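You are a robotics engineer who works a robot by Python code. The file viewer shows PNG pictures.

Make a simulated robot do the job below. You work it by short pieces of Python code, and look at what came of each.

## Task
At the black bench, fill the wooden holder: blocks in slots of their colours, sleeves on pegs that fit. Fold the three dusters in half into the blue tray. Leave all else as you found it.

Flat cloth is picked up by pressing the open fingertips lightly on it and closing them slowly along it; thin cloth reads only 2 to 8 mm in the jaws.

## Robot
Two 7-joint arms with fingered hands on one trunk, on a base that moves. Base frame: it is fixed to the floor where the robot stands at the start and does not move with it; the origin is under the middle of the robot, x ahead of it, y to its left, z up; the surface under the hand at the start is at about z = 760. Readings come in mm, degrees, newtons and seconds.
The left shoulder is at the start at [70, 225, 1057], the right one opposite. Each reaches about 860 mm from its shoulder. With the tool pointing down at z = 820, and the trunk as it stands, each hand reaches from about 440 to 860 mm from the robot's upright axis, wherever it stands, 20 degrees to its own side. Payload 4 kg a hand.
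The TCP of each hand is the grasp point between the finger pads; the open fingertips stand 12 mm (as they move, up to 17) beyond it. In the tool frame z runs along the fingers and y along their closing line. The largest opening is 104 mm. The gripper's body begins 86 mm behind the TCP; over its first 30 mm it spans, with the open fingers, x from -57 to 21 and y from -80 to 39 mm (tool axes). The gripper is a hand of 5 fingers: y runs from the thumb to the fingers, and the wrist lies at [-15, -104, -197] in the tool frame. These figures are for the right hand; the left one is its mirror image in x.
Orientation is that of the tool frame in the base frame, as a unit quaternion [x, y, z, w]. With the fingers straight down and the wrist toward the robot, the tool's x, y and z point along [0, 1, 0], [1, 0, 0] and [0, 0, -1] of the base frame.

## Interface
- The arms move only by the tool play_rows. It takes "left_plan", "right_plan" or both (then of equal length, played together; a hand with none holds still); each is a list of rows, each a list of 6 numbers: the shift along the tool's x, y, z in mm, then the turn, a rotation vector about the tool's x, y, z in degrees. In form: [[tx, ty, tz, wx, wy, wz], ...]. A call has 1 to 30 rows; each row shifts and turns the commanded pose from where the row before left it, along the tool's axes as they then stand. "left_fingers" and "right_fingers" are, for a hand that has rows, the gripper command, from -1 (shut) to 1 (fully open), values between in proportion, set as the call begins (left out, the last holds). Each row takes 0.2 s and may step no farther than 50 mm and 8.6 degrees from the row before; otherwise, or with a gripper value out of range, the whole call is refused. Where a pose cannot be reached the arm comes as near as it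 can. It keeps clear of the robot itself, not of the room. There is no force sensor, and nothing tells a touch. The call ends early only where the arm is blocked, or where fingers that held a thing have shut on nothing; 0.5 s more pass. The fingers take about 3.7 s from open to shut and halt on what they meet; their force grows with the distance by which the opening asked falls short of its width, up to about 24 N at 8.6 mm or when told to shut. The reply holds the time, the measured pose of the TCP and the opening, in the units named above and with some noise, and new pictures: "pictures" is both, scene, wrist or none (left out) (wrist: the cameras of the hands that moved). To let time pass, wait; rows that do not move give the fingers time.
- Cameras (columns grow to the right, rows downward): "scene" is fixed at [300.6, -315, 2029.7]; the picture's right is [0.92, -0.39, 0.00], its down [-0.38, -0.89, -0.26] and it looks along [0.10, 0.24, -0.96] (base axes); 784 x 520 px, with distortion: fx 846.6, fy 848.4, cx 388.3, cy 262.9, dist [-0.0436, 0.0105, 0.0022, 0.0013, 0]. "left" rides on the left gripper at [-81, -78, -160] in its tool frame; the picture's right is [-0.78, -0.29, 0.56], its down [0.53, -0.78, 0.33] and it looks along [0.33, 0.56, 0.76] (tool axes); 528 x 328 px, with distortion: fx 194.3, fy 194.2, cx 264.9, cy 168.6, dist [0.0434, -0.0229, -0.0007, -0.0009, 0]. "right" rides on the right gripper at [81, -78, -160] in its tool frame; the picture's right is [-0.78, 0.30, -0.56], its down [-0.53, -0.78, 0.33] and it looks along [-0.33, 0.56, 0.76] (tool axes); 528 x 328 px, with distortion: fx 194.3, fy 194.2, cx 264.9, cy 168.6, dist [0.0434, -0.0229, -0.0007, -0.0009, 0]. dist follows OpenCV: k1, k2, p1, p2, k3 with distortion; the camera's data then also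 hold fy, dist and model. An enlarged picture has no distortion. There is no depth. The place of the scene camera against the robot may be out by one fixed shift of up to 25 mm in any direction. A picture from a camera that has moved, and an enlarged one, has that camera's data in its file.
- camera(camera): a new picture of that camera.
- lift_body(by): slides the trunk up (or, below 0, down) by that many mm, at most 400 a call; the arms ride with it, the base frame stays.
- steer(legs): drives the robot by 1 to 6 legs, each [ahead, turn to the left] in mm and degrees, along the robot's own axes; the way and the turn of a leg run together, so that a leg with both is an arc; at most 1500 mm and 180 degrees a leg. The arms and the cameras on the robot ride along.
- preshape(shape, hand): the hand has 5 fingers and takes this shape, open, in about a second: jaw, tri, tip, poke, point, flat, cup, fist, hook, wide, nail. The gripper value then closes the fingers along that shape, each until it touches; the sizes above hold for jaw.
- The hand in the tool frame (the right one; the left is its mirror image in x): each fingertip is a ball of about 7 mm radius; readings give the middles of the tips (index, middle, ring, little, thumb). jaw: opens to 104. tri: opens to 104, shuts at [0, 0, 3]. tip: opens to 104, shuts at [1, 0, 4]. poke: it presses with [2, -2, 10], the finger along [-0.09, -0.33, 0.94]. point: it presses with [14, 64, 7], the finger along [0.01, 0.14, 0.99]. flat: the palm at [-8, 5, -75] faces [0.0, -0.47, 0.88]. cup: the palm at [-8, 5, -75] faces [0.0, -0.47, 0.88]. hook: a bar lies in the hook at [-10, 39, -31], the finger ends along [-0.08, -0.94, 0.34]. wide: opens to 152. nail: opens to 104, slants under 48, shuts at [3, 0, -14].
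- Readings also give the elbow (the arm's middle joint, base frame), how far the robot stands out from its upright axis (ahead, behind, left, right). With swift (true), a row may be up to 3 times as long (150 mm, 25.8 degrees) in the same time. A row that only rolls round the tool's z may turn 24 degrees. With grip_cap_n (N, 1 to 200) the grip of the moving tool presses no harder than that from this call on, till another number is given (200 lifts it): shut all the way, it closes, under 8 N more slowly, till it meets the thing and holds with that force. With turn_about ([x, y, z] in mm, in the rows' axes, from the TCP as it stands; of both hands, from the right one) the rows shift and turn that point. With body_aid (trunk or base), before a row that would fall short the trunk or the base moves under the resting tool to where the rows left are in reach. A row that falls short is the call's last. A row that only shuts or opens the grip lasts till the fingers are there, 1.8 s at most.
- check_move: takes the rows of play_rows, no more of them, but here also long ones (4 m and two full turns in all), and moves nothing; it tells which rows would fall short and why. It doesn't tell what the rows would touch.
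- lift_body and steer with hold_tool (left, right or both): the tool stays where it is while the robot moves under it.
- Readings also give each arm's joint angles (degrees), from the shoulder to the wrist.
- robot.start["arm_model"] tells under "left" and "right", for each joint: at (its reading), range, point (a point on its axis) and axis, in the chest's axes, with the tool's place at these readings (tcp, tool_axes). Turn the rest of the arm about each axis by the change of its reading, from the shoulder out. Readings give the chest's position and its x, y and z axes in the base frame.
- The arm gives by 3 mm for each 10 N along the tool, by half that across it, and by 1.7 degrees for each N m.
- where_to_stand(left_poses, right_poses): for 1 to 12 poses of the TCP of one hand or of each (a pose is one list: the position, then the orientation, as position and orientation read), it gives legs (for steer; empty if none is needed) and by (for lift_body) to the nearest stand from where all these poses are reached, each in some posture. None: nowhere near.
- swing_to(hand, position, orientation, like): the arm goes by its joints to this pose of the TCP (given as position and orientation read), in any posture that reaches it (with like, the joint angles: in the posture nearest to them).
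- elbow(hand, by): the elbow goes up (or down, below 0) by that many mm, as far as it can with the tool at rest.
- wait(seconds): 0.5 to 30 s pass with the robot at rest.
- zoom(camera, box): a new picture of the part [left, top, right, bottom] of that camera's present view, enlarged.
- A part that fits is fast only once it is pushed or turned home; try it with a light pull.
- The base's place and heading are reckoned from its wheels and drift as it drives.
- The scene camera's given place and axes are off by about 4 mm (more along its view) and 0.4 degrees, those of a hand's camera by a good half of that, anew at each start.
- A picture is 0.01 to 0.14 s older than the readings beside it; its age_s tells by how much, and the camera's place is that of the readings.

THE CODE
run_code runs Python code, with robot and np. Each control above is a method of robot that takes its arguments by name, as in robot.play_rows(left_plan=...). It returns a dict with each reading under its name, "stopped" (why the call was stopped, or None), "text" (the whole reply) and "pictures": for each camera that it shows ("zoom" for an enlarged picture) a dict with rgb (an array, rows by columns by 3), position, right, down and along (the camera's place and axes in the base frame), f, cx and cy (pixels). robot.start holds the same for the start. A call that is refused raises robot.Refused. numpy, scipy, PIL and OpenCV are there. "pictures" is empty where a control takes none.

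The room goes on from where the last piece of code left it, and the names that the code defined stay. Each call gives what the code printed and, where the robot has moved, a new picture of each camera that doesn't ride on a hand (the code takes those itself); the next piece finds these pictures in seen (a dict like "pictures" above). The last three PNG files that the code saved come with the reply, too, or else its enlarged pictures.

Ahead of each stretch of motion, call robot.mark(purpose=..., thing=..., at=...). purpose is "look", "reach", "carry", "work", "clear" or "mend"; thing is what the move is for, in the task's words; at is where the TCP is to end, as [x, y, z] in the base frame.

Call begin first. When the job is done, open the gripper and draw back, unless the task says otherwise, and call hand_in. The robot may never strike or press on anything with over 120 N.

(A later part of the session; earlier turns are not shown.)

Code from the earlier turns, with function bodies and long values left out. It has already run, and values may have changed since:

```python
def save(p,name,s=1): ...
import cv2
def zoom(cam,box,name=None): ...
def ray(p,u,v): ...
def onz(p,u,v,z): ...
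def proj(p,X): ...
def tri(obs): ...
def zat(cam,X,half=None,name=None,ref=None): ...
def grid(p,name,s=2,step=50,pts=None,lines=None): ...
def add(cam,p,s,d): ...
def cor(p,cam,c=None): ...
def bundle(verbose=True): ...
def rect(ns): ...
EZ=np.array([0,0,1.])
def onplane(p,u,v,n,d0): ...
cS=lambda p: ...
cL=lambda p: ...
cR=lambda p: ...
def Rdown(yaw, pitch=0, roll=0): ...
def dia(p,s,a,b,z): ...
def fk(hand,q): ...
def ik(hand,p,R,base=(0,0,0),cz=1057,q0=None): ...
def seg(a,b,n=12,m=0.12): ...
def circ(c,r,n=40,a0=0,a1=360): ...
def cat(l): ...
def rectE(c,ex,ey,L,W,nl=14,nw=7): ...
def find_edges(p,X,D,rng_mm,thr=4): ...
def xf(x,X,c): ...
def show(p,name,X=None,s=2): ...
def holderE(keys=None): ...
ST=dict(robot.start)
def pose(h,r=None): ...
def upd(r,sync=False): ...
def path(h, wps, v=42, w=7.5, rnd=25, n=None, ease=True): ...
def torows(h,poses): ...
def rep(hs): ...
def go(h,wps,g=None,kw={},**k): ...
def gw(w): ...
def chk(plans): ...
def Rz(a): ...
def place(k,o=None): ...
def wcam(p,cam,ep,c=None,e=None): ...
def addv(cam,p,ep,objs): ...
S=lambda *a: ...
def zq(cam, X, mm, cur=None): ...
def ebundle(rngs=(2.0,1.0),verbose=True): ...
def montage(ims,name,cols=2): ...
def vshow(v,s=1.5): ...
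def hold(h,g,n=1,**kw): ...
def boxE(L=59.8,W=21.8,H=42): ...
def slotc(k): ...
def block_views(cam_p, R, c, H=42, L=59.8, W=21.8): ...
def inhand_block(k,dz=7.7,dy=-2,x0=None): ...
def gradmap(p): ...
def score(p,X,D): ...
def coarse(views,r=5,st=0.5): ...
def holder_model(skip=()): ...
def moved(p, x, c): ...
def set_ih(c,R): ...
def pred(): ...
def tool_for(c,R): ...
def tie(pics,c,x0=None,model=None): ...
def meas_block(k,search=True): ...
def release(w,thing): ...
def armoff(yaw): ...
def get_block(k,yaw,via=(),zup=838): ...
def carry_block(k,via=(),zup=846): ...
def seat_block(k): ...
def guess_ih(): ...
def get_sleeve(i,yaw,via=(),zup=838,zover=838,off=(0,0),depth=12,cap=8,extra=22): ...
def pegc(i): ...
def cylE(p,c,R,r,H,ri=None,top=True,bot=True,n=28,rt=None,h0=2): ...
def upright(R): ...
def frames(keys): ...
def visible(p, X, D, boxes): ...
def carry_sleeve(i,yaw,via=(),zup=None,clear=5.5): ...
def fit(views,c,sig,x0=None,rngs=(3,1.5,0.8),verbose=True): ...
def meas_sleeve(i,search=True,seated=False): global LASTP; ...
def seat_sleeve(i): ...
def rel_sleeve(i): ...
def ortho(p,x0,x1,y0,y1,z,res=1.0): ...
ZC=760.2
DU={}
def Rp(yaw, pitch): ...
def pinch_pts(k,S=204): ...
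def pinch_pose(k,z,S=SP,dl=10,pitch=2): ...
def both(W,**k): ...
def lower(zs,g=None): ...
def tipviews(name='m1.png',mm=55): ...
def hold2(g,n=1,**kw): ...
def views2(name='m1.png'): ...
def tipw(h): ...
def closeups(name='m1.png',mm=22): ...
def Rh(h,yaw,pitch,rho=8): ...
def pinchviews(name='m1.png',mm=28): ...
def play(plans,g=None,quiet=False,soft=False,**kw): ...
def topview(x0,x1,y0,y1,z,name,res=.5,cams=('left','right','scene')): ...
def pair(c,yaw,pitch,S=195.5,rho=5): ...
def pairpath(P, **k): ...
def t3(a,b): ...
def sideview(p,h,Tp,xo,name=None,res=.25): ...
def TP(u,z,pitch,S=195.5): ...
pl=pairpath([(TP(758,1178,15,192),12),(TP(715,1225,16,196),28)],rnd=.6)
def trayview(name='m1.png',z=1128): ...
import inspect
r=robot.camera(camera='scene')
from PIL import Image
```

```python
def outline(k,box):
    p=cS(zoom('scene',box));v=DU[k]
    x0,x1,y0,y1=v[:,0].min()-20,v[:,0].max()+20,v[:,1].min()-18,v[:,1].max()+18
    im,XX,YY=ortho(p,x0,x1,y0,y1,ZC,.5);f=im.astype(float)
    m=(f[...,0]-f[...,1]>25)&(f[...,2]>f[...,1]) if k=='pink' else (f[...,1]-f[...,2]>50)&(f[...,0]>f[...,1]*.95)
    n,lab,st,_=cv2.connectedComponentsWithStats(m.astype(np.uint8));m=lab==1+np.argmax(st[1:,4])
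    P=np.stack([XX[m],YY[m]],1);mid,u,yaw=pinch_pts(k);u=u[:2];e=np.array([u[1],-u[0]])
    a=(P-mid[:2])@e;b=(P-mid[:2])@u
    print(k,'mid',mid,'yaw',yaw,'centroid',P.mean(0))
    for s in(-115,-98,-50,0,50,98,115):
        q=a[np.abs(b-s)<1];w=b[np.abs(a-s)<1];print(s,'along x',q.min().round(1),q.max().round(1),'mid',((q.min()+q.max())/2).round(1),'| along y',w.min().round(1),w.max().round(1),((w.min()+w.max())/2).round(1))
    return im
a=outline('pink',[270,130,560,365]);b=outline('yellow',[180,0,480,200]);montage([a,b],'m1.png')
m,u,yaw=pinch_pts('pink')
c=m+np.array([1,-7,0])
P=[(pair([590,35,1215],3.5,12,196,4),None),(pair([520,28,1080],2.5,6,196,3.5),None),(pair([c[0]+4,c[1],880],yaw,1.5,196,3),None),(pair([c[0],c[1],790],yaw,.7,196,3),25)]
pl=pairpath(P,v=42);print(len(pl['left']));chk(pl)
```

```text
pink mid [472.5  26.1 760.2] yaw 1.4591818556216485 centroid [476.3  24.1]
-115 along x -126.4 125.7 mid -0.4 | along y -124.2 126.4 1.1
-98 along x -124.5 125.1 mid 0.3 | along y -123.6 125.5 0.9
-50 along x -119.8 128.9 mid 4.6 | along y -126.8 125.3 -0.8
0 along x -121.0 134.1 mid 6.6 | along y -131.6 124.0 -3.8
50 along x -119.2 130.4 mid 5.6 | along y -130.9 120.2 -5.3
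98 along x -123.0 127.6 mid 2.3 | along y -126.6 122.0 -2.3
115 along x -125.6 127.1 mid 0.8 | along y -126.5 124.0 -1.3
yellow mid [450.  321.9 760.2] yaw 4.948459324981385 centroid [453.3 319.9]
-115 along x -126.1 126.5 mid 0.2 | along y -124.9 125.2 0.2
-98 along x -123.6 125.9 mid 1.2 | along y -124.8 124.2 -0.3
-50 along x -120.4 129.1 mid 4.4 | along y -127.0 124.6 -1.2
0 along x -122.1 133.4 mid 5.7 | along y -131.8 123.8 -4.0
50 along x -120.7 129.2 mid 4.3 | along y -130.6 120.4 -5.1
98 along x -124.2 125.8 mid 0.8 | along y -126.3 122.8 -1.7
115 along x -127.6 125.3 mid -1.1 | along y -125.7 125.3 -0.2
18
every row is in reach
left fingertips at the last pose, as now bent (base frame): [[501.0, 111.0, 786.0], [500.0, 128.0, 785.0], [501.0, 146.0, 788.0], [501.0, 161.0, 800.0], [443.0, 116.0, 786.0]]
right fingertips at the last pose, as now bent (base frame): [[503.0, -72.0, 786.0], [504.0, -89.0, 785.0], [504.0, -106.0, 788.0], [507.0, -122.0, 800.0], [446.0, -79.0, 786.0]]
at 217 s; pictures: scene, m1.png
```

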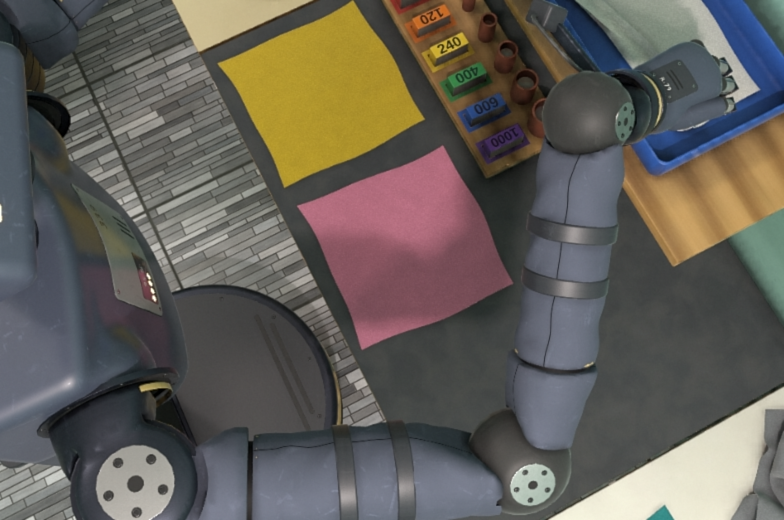

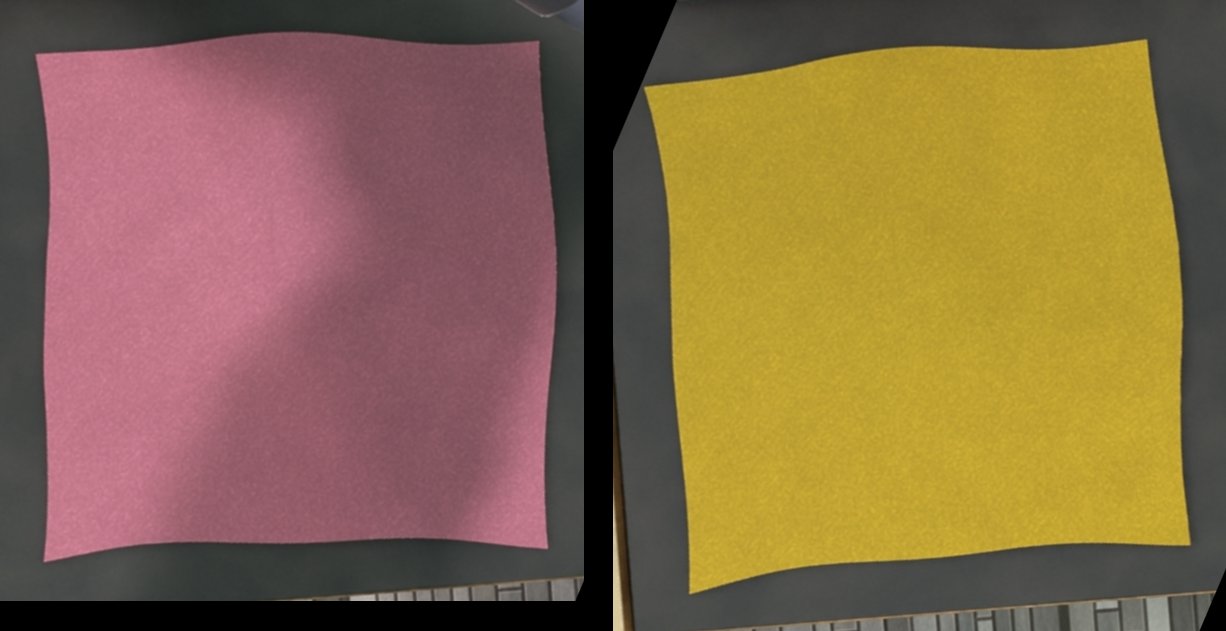

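```python
c=m+np.array([.8,-7.4,0]);cp=c.copy();yp=yaw
robot.mark(purpose='reach',thing='pink duster',at=[float(c[0]),float(c[1]),770])
P=[(pair([585,33,1215],3.5,12,196,4),None),(pair([515,26,1080],2.5,6,196,3.5),None),(pair([c[0]+4,c[1],870],yaw,1.5,196,3),None),(pair([c[0],c[1],780],yaw,.7,196,3),22)]
pl=pairpath(P,v=42,rnd=1.3);play(pl,1.0)
for h in('left','right'): print(tipw(h).round(1))
views2('m1.png');topview(330,620,-130,170,ZC,'m2.png',.6)
```

```text
left at [473.  116.4 779.5] err [ 2.1 -0.3 -0.5] rot err [-0.2 -0.4 -0.1] w 97.3 elbow [261.0, 418.0, 1066.0] q [41.6, 37.4, -89.0, 106.8, 4.5, -66.0, 88.4] cz 1270.6
right at [475.7 -79.4 778.9] err [-0.1 -0.2 -1.1] rot err [-0.1  0.   0.1] w 98.0 elbow [281.0, -396.0, 1045.0] q [35.0, 36.3, -81.7, 107.5, 2.5, -69.7, 85.3] cz 1270.6
[[530.1 110.9 778.1]
 [531.3 128.1 775.8]
 [531.5 145.6 777.8]
 [527.8 161.6 797.5]
 [414.1 114.  776. ]]
[[ 533.1  -71.9  776.7]
 [ 534.6  -88.9  774.8]
 [ 535.6 -104.9  778.5]
 [ 534.4 -122.   796.5]
 [ 416.   -81.   777.3]]
at 223 s; pictures: scene, m1.png, m2.png
```

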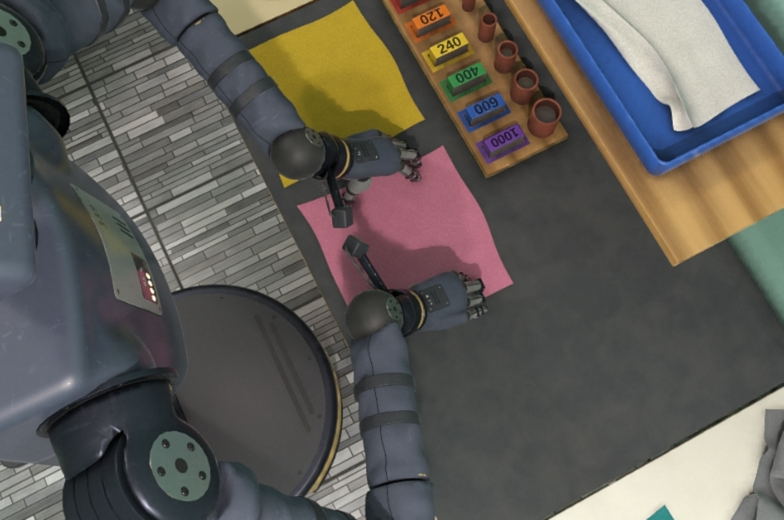

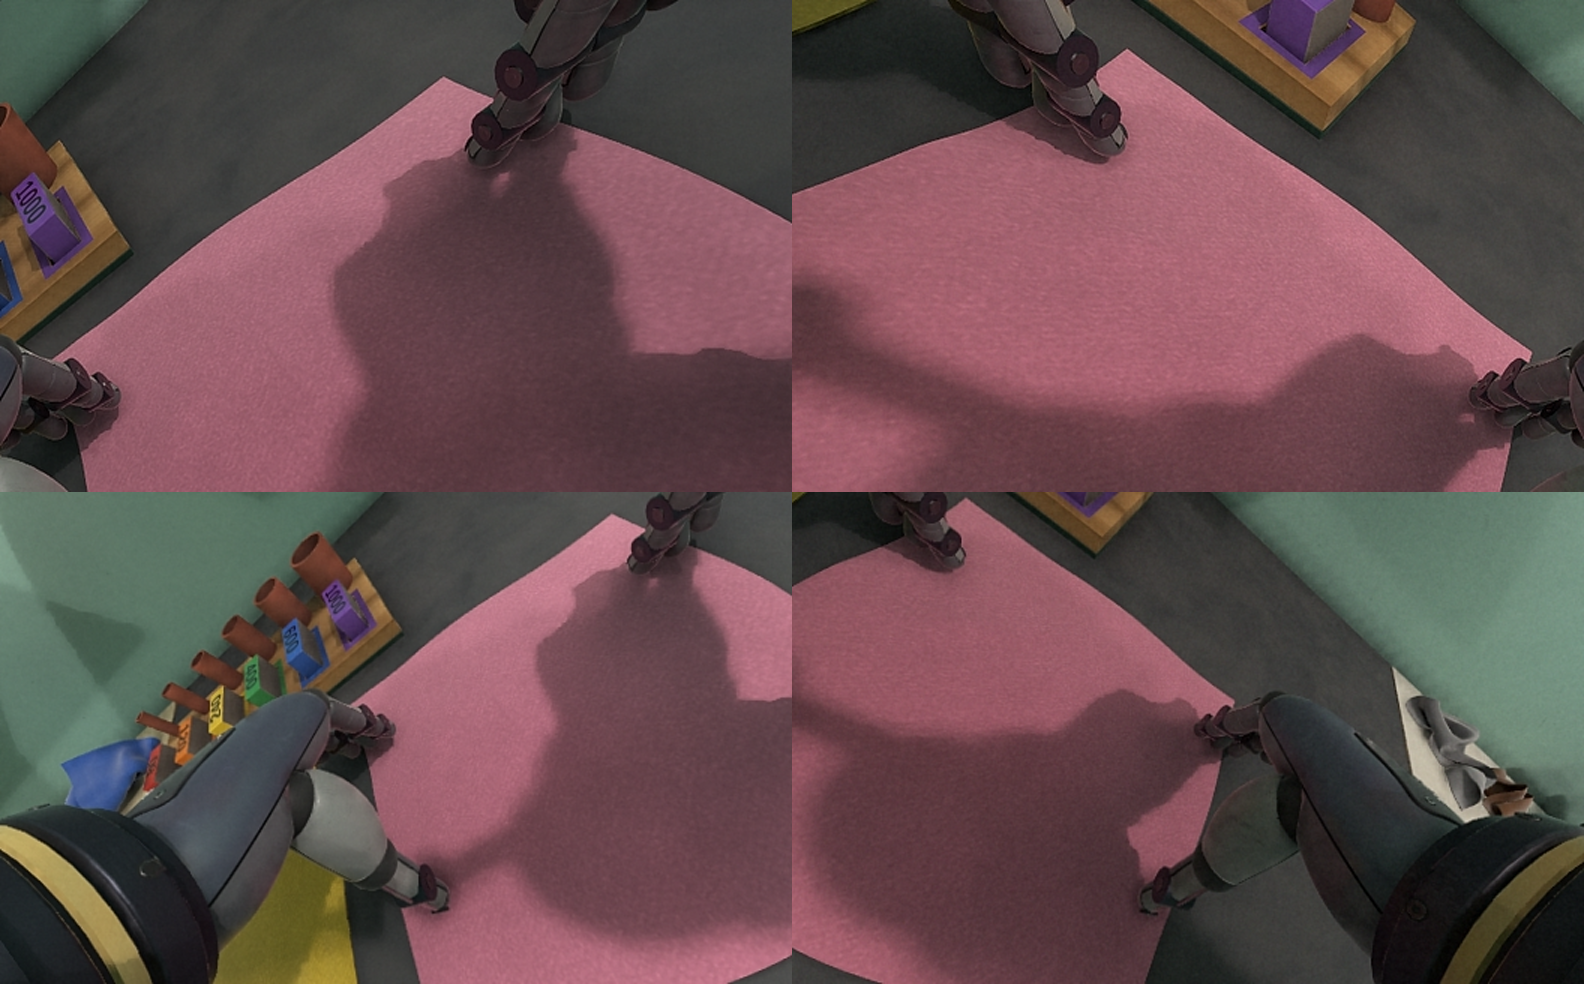

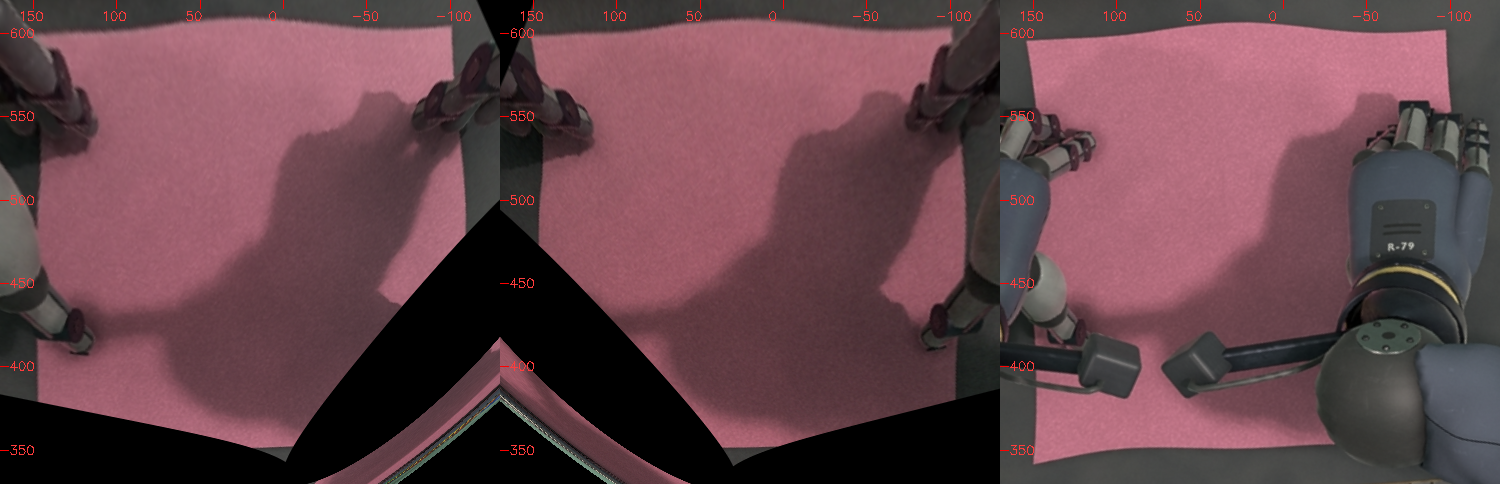

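```python
def pr(c,yaw,pl_,pr_,zl,zr,S=196,rho=3,dx=(0,0)):
    a=pair([c[0]+dx[0],c[1],zl],yaw,pl_,S,rho)['left'];b=pair([c[0]+dx[1],c[1],zr],yaw,pr_,S,rho)['right'];return {'left':a,'right':b}
seq=[pr(cp,yp,.7,1.0,z,z+.2) for z in(777,774,772,770.8,770.2)]
play({h:[s[h] for s in seq] for h in('left','right')})
for h in('left','right'): print(tipw(h).round(1))
```

```text
left at [472.7 116.3 771.1] err [ 1.8 -0.4  0.9] rot err [ 0.1 -0.4 -0.1] w 96.9 elbow [262.0, 415.0, 1064.0] q [41.6, 36.8, -90.0, 105.1, 3.9, -65.1, 89.2] cz 1270.9
right at [475.4 -80.  771.6] err [-0.4 -0.8  1.2] rot err [-0.2 -0.3 -0. ] w 97.8 elbow [278.0, -394.0, 1042.0] q [34.2, 35.9, -81.9, 106.2, 1.0, -68.8, 85.9] cz 1270.9
[[529.8 110.9 769.6]
 [531.  128.  767.5]
 [531.2 145.5 769.6]
 [527.5 161.4 789.4]
 [413.8 113.9 767.6]]
[[ 532.8  -72.6  769.9]
 [ 534.3  -89.6  768.1]
 [ 535.3 -105.6  771.9]
 [ 533.9 -122.6  789.8]
 [ 416.1  -81.7  770. ]]
at 226 s; pictures: scene
```

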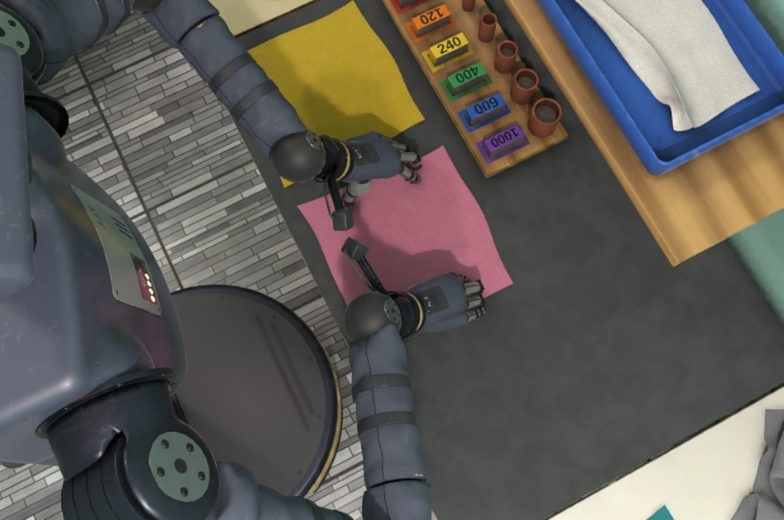

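```python
def tipviews(name='m1.png',mm=16):
    ims=[];cur={h:robot.camera(camera=h)['pictures'][h] for h in('left','right')}
    for h,o in(('left','right'),('right','left')):
        T=tipw(h)
        ims.append(show(zq(h,T[4]-EZ*3,mm,cur[h]),None,None,1.5))
        ims.append(show(zq(o,(T[0]+T[1])/2-EZ*3,mm,cur[o]),None,None,1.5))
    montage(ims,name)
tipviews()
```

```text
at 229 s; pictures: m1.png
```

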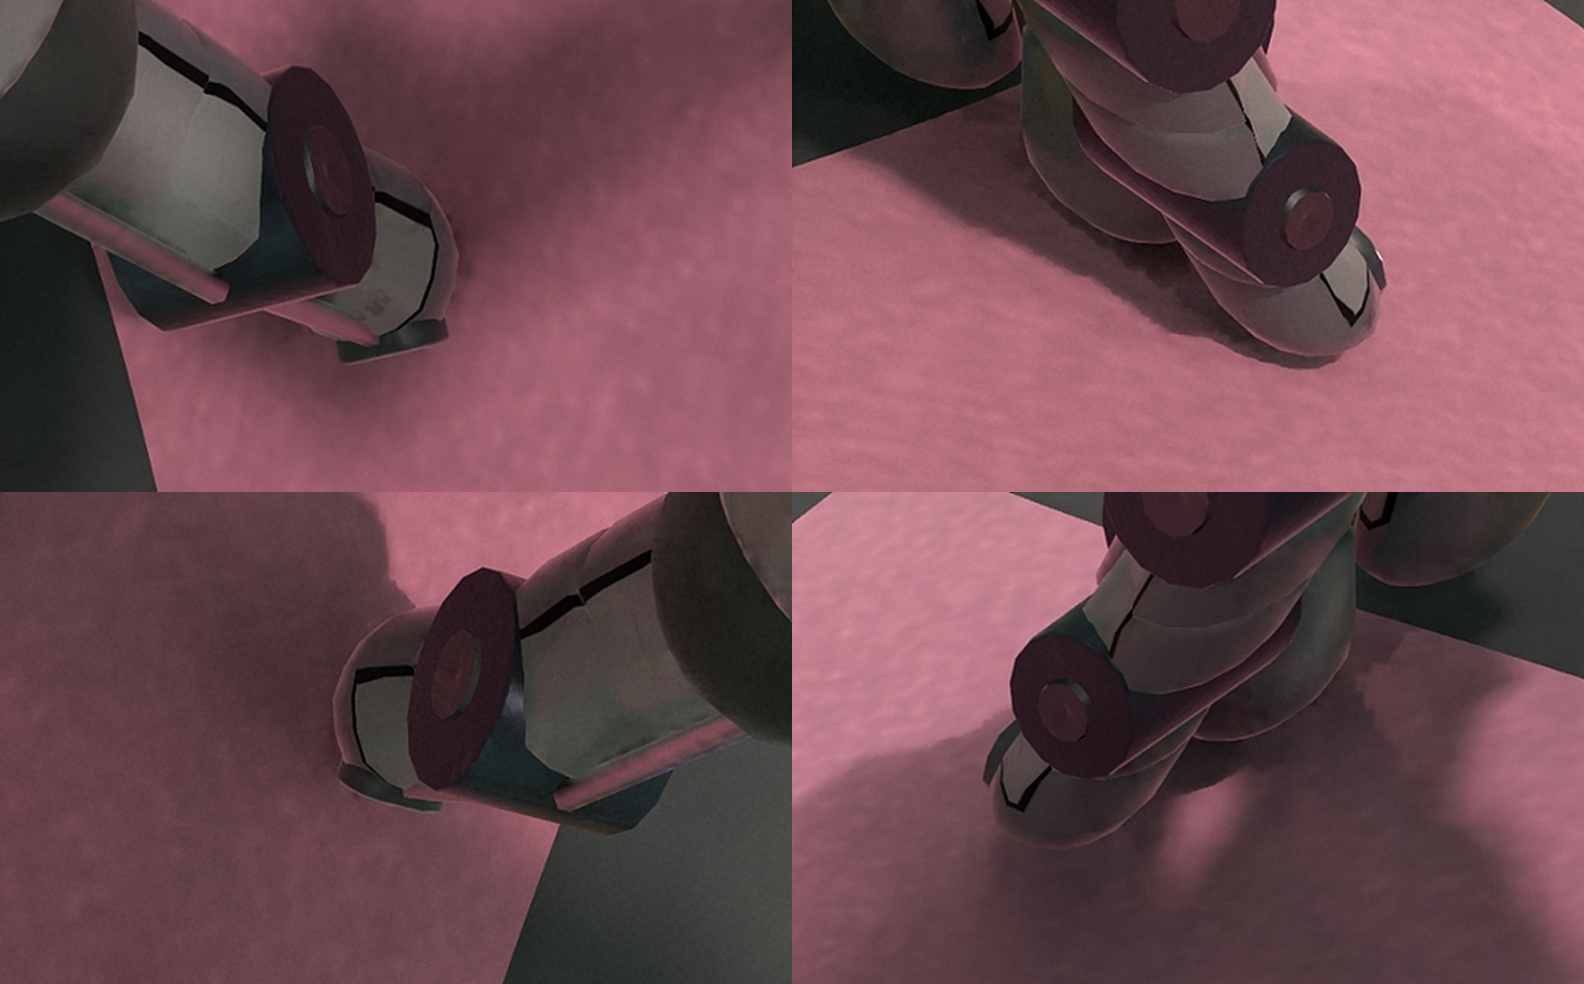

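```python
robot.mark(purpose='work',thing='pink duster',at=[float(cp[0]),float(cp[1]),770])
s=pr(cp,yp,.7,1.6,769.9,770.2)
play({h:[s[h]]*5 for h in('left','right')},gw(68),soft=True,grip_cap_n=20)
for h in('left','right'): print(tipw(h).round(1))
views2('m1.png');topview(330,620,-130,170,ZC,'m2.png',.6)
```

```text
STOPPED stopped in row 5 (right hand): the held thing left the tool; the commanded pose is now the measured one
left at [473.9 115.8 772.5] err [ 3.  -0.9  2.6] rot err [-0.  -0.2 -0.1] w 46.4 elbow [264.0, 415.0, 1065.0] q [42.0, 36.8, -89.9, 105.3, 4.7, -65.4, 88.9] cz 1270.6
right at [478.1 -79.4 772.8] err [ 2.3 -0.2  2.6] rot err [ 0.1  0.1 -0.2] w 73.5 elbow [278.0, -395.0, 1042.0] q [34.2, 35.9, -81.6, 106.3, 0.8, -68.7, 85.9] cz 1270.6
[[503.3 110.4 769.4]
 [508.2 126.6 768.7]
 [501.5 143.7 770.8]
 [502.3 159.  783.4]
 [446.8 115.3 769. ]]
[[ 519.1  -72.3  770.4]
 [ 520.2  -89.7  769.5]
 [ 521.2 -105.5  772.5]
 [ 520.7 -120.9  783.5]
 [ 427.2  -80.7  769.5]]
at 231 s; pictures: scene, m1.png, m2.png
```

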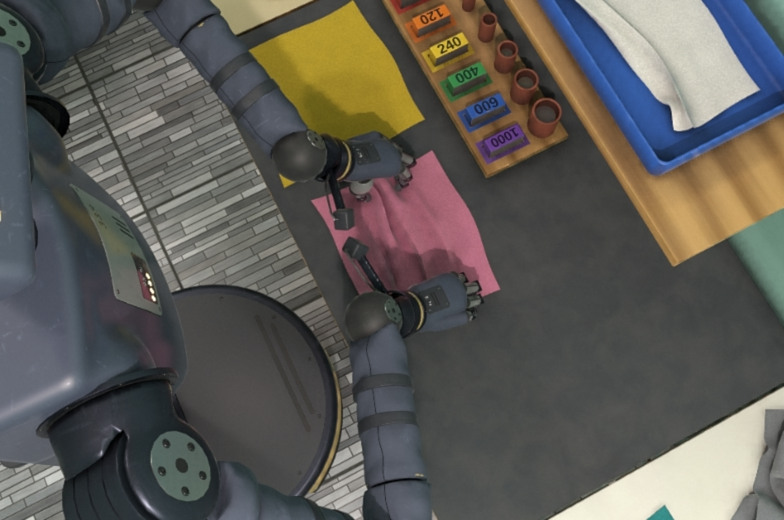

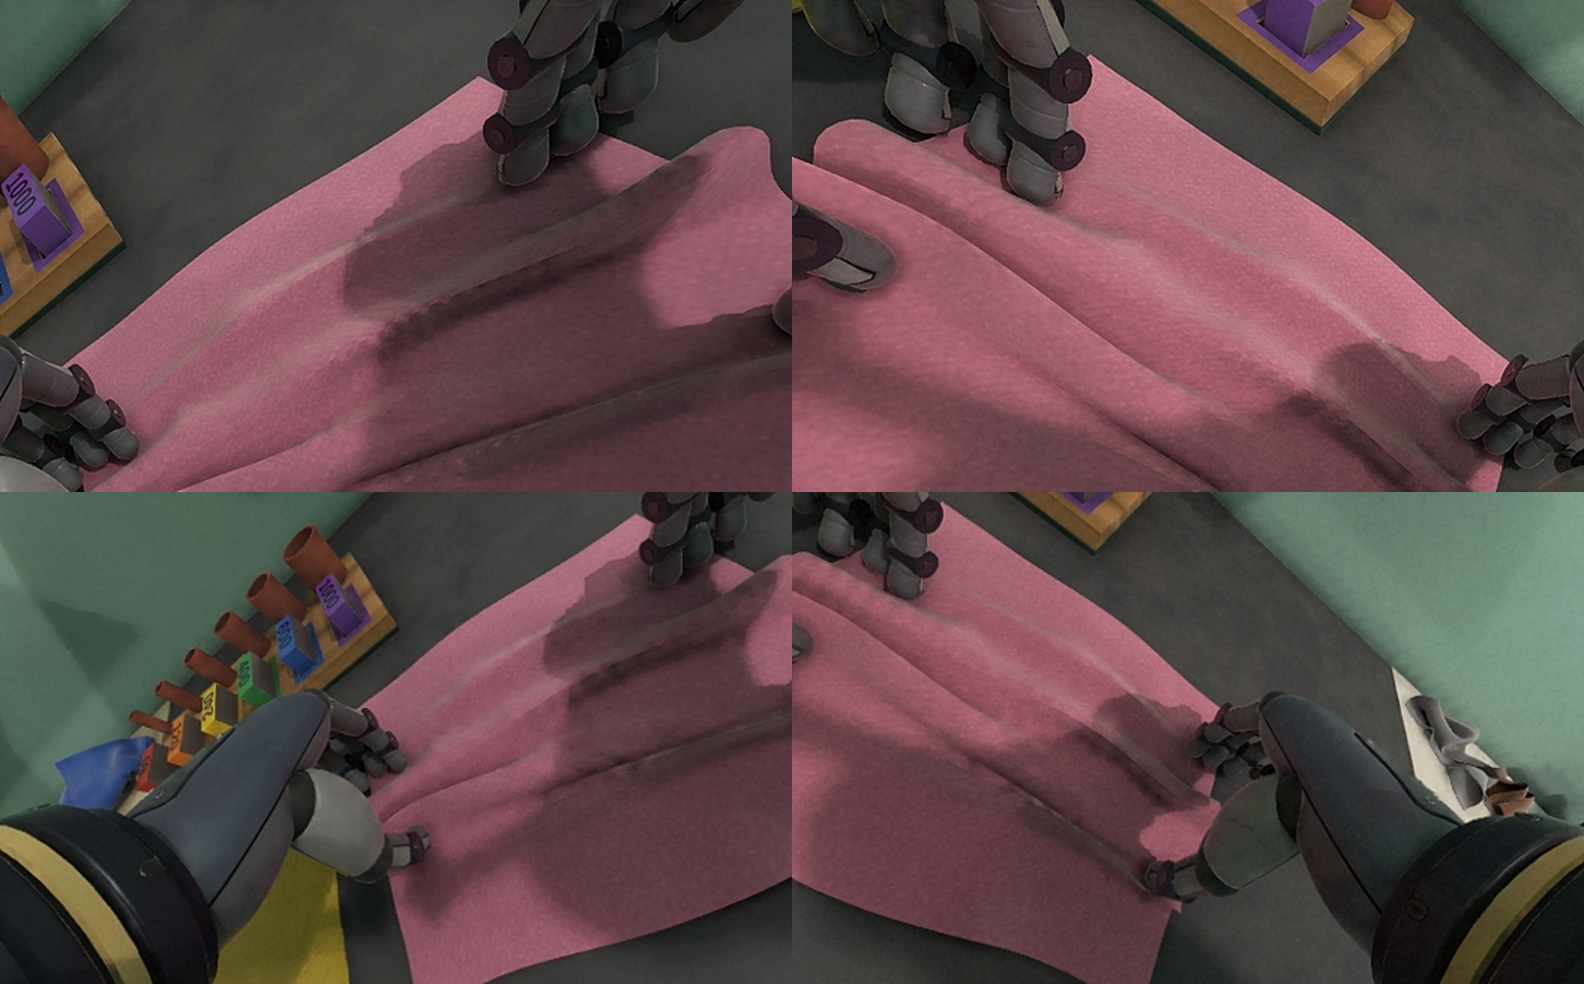

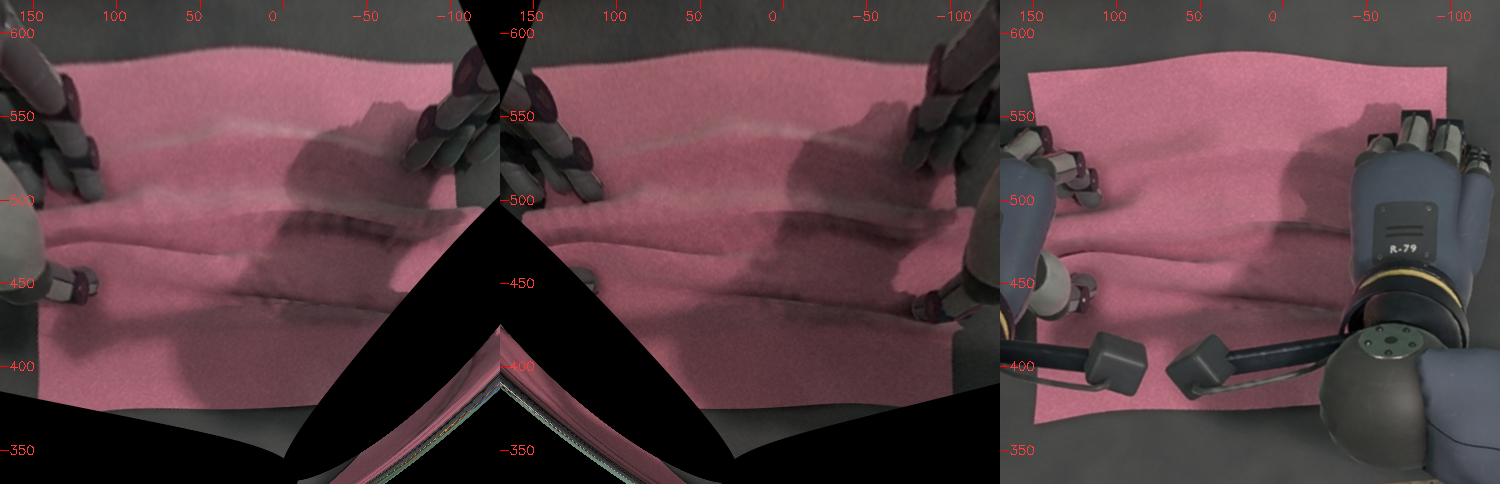

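```python
r=robot.camera(camera='left');upd(r);print(r['text'][:1500]);pinchviews('m1.png',45)
```

```text
taken
at 231 s; pictures: m1.png
```

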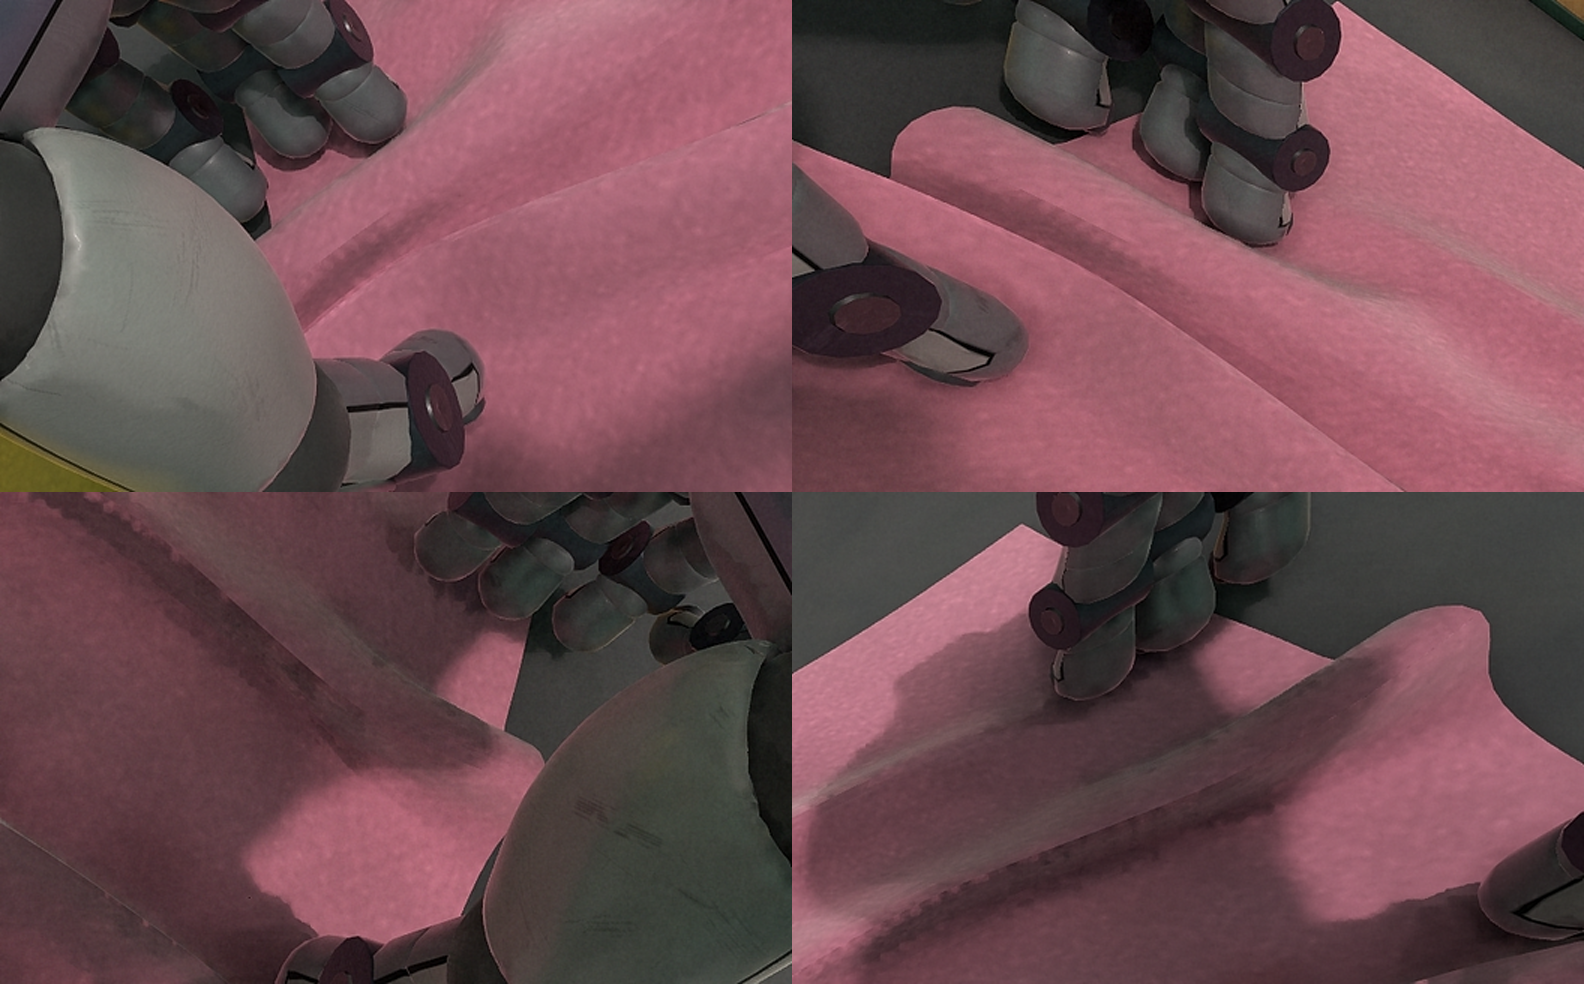

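```python
s=pr(cp,yp,.7,1.4,770.6,770.6,dx=(1,1))
play({'right':[s['right']]*6},gw(40),soft=True)
rep(['left'])
for h in('left','right'): print(tipw(h).round(1))
pinchviews('m1.png',45);topview(330,620,-130,170,ZC,'m2.png',.6)
```

```text
right at [476.9 -79.  773. ] err [0.1 0.2 2.4] rot err [-0. -0. -0.] w 69.5 elbow [278.0, -394.0, 1042.0] q [34.2, 35.9, -81.6, 106.3, 1.0, -68.7, 85.8] cz 1270.8
left at [473.3 115.6 772.7] err [-0.6 -0.2  0.2] rot err [0. 0. 0.] w 41.6 elbow [263.0, 415.0, 1065.0] q [41.9, 36.7, -90.0, 105.3, 4.6, -65.3, 88.9] cz 1270.8
[[499.8 110.  768.6]
 [505.4 126.9 768.1]
 [497.2 142.9 770.4]
 [498.  160.2 782.8]
 [446.8 115.3 769.8]]
[[ 517.9  -71.8  770.5]
 [ 517.7  -88.9  769.3]
 [ 520.1 -105.   772.6]
 [ 519.6 -120.3  783.7]
 [ 435.3  -80.   769.3]]
at 233 s; pictures: scene, m1.png, m2.png
```

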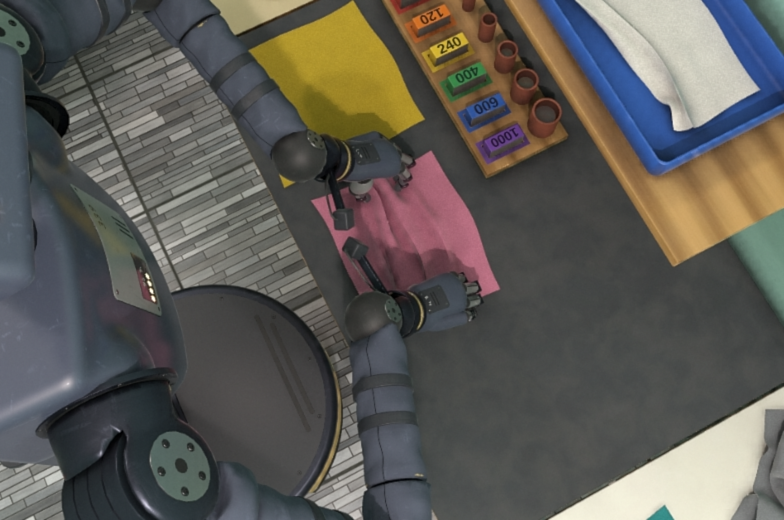

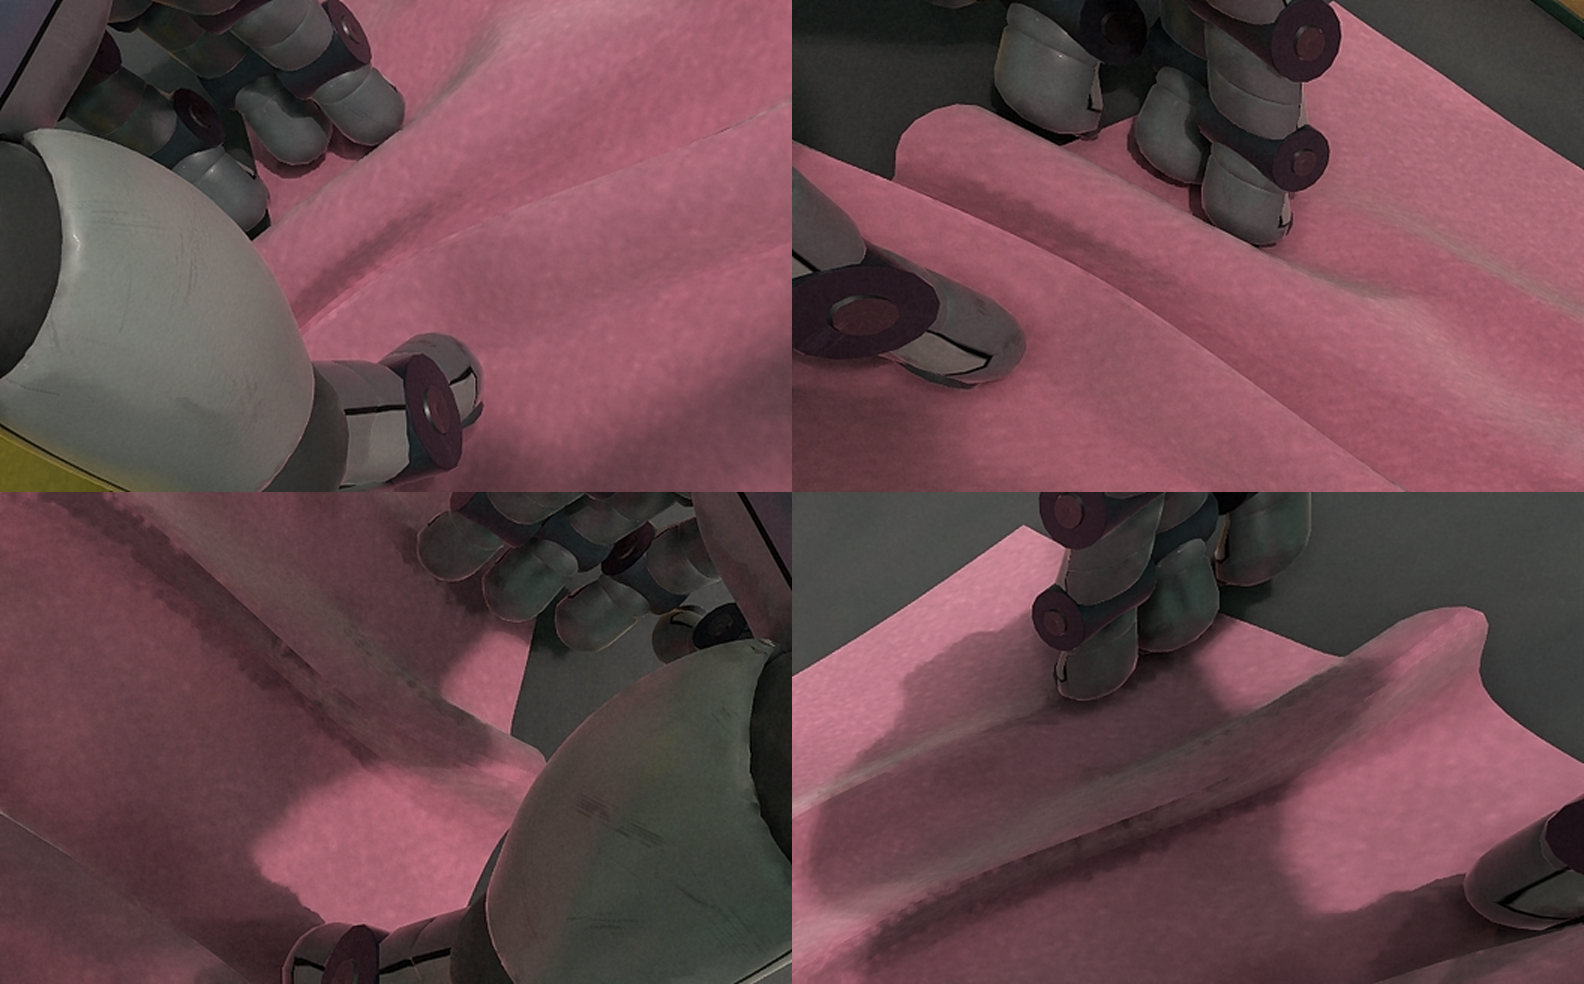

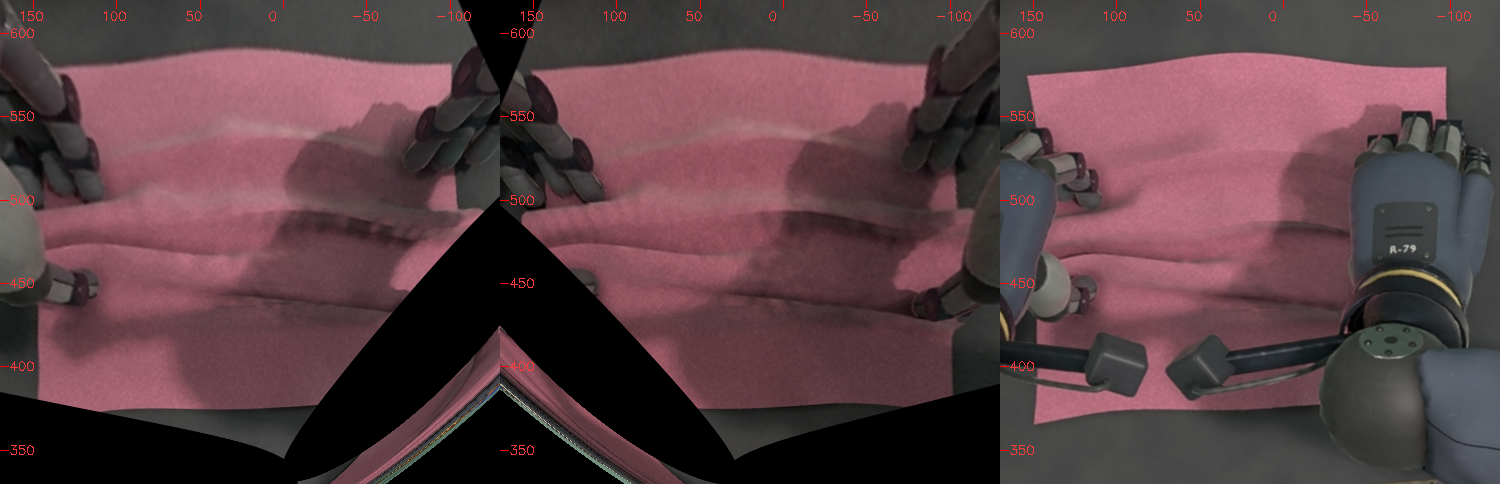

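```python
s=pr(cp,yp,.7,1.4,770.6,771.8,dx=(1,1))
play({'right':[s['right']]*5},gw(36),soft=True)
rep(['left'])
for h in('left','right'): print(tipw(h).round(1))
pinchviews('m1.png',45);topview(330,620,-130,170,ZC,'m2.png',.6)
```

```text
right at [476.6 -79.3 773. ] err [-0.2 -0.1  1.2] rot err [-0. -0. -0.] w 68.6 elbow [278.0, -395.0, 1042.0] q [34.1, 35.9, -81.6, 106.4, 0.9, -68.7, 85.8] cz 1270.8
left at [473.4 115.6 772.6] err [-0.5 -0.2  0.1] rot err [0. 0. 0.] w 41.6 elbow [263.0, 415.0, 1065.0] q [41.9, 36.7, -90.0, 105.3, 4.6, -65.3, 88.9] cz 1270.8
[[499.9 110.  768.5]
 [505.5 126.9 768. ]
 [497.3 142.9 770.3]
 [498.1 160.2 782.7]
 [446.9 115.3 769.7]]
[[ 517.6  -72.1  770.5]
 [ 517.4  -89.2  769.3]
 [ 519.8 -105.3  772.6]
 [ 519.3 -120.6  783.7]
 [ 435.   -80.3  769.3]]
at 234 s; pictures: scene, m1.png, m2.png
```

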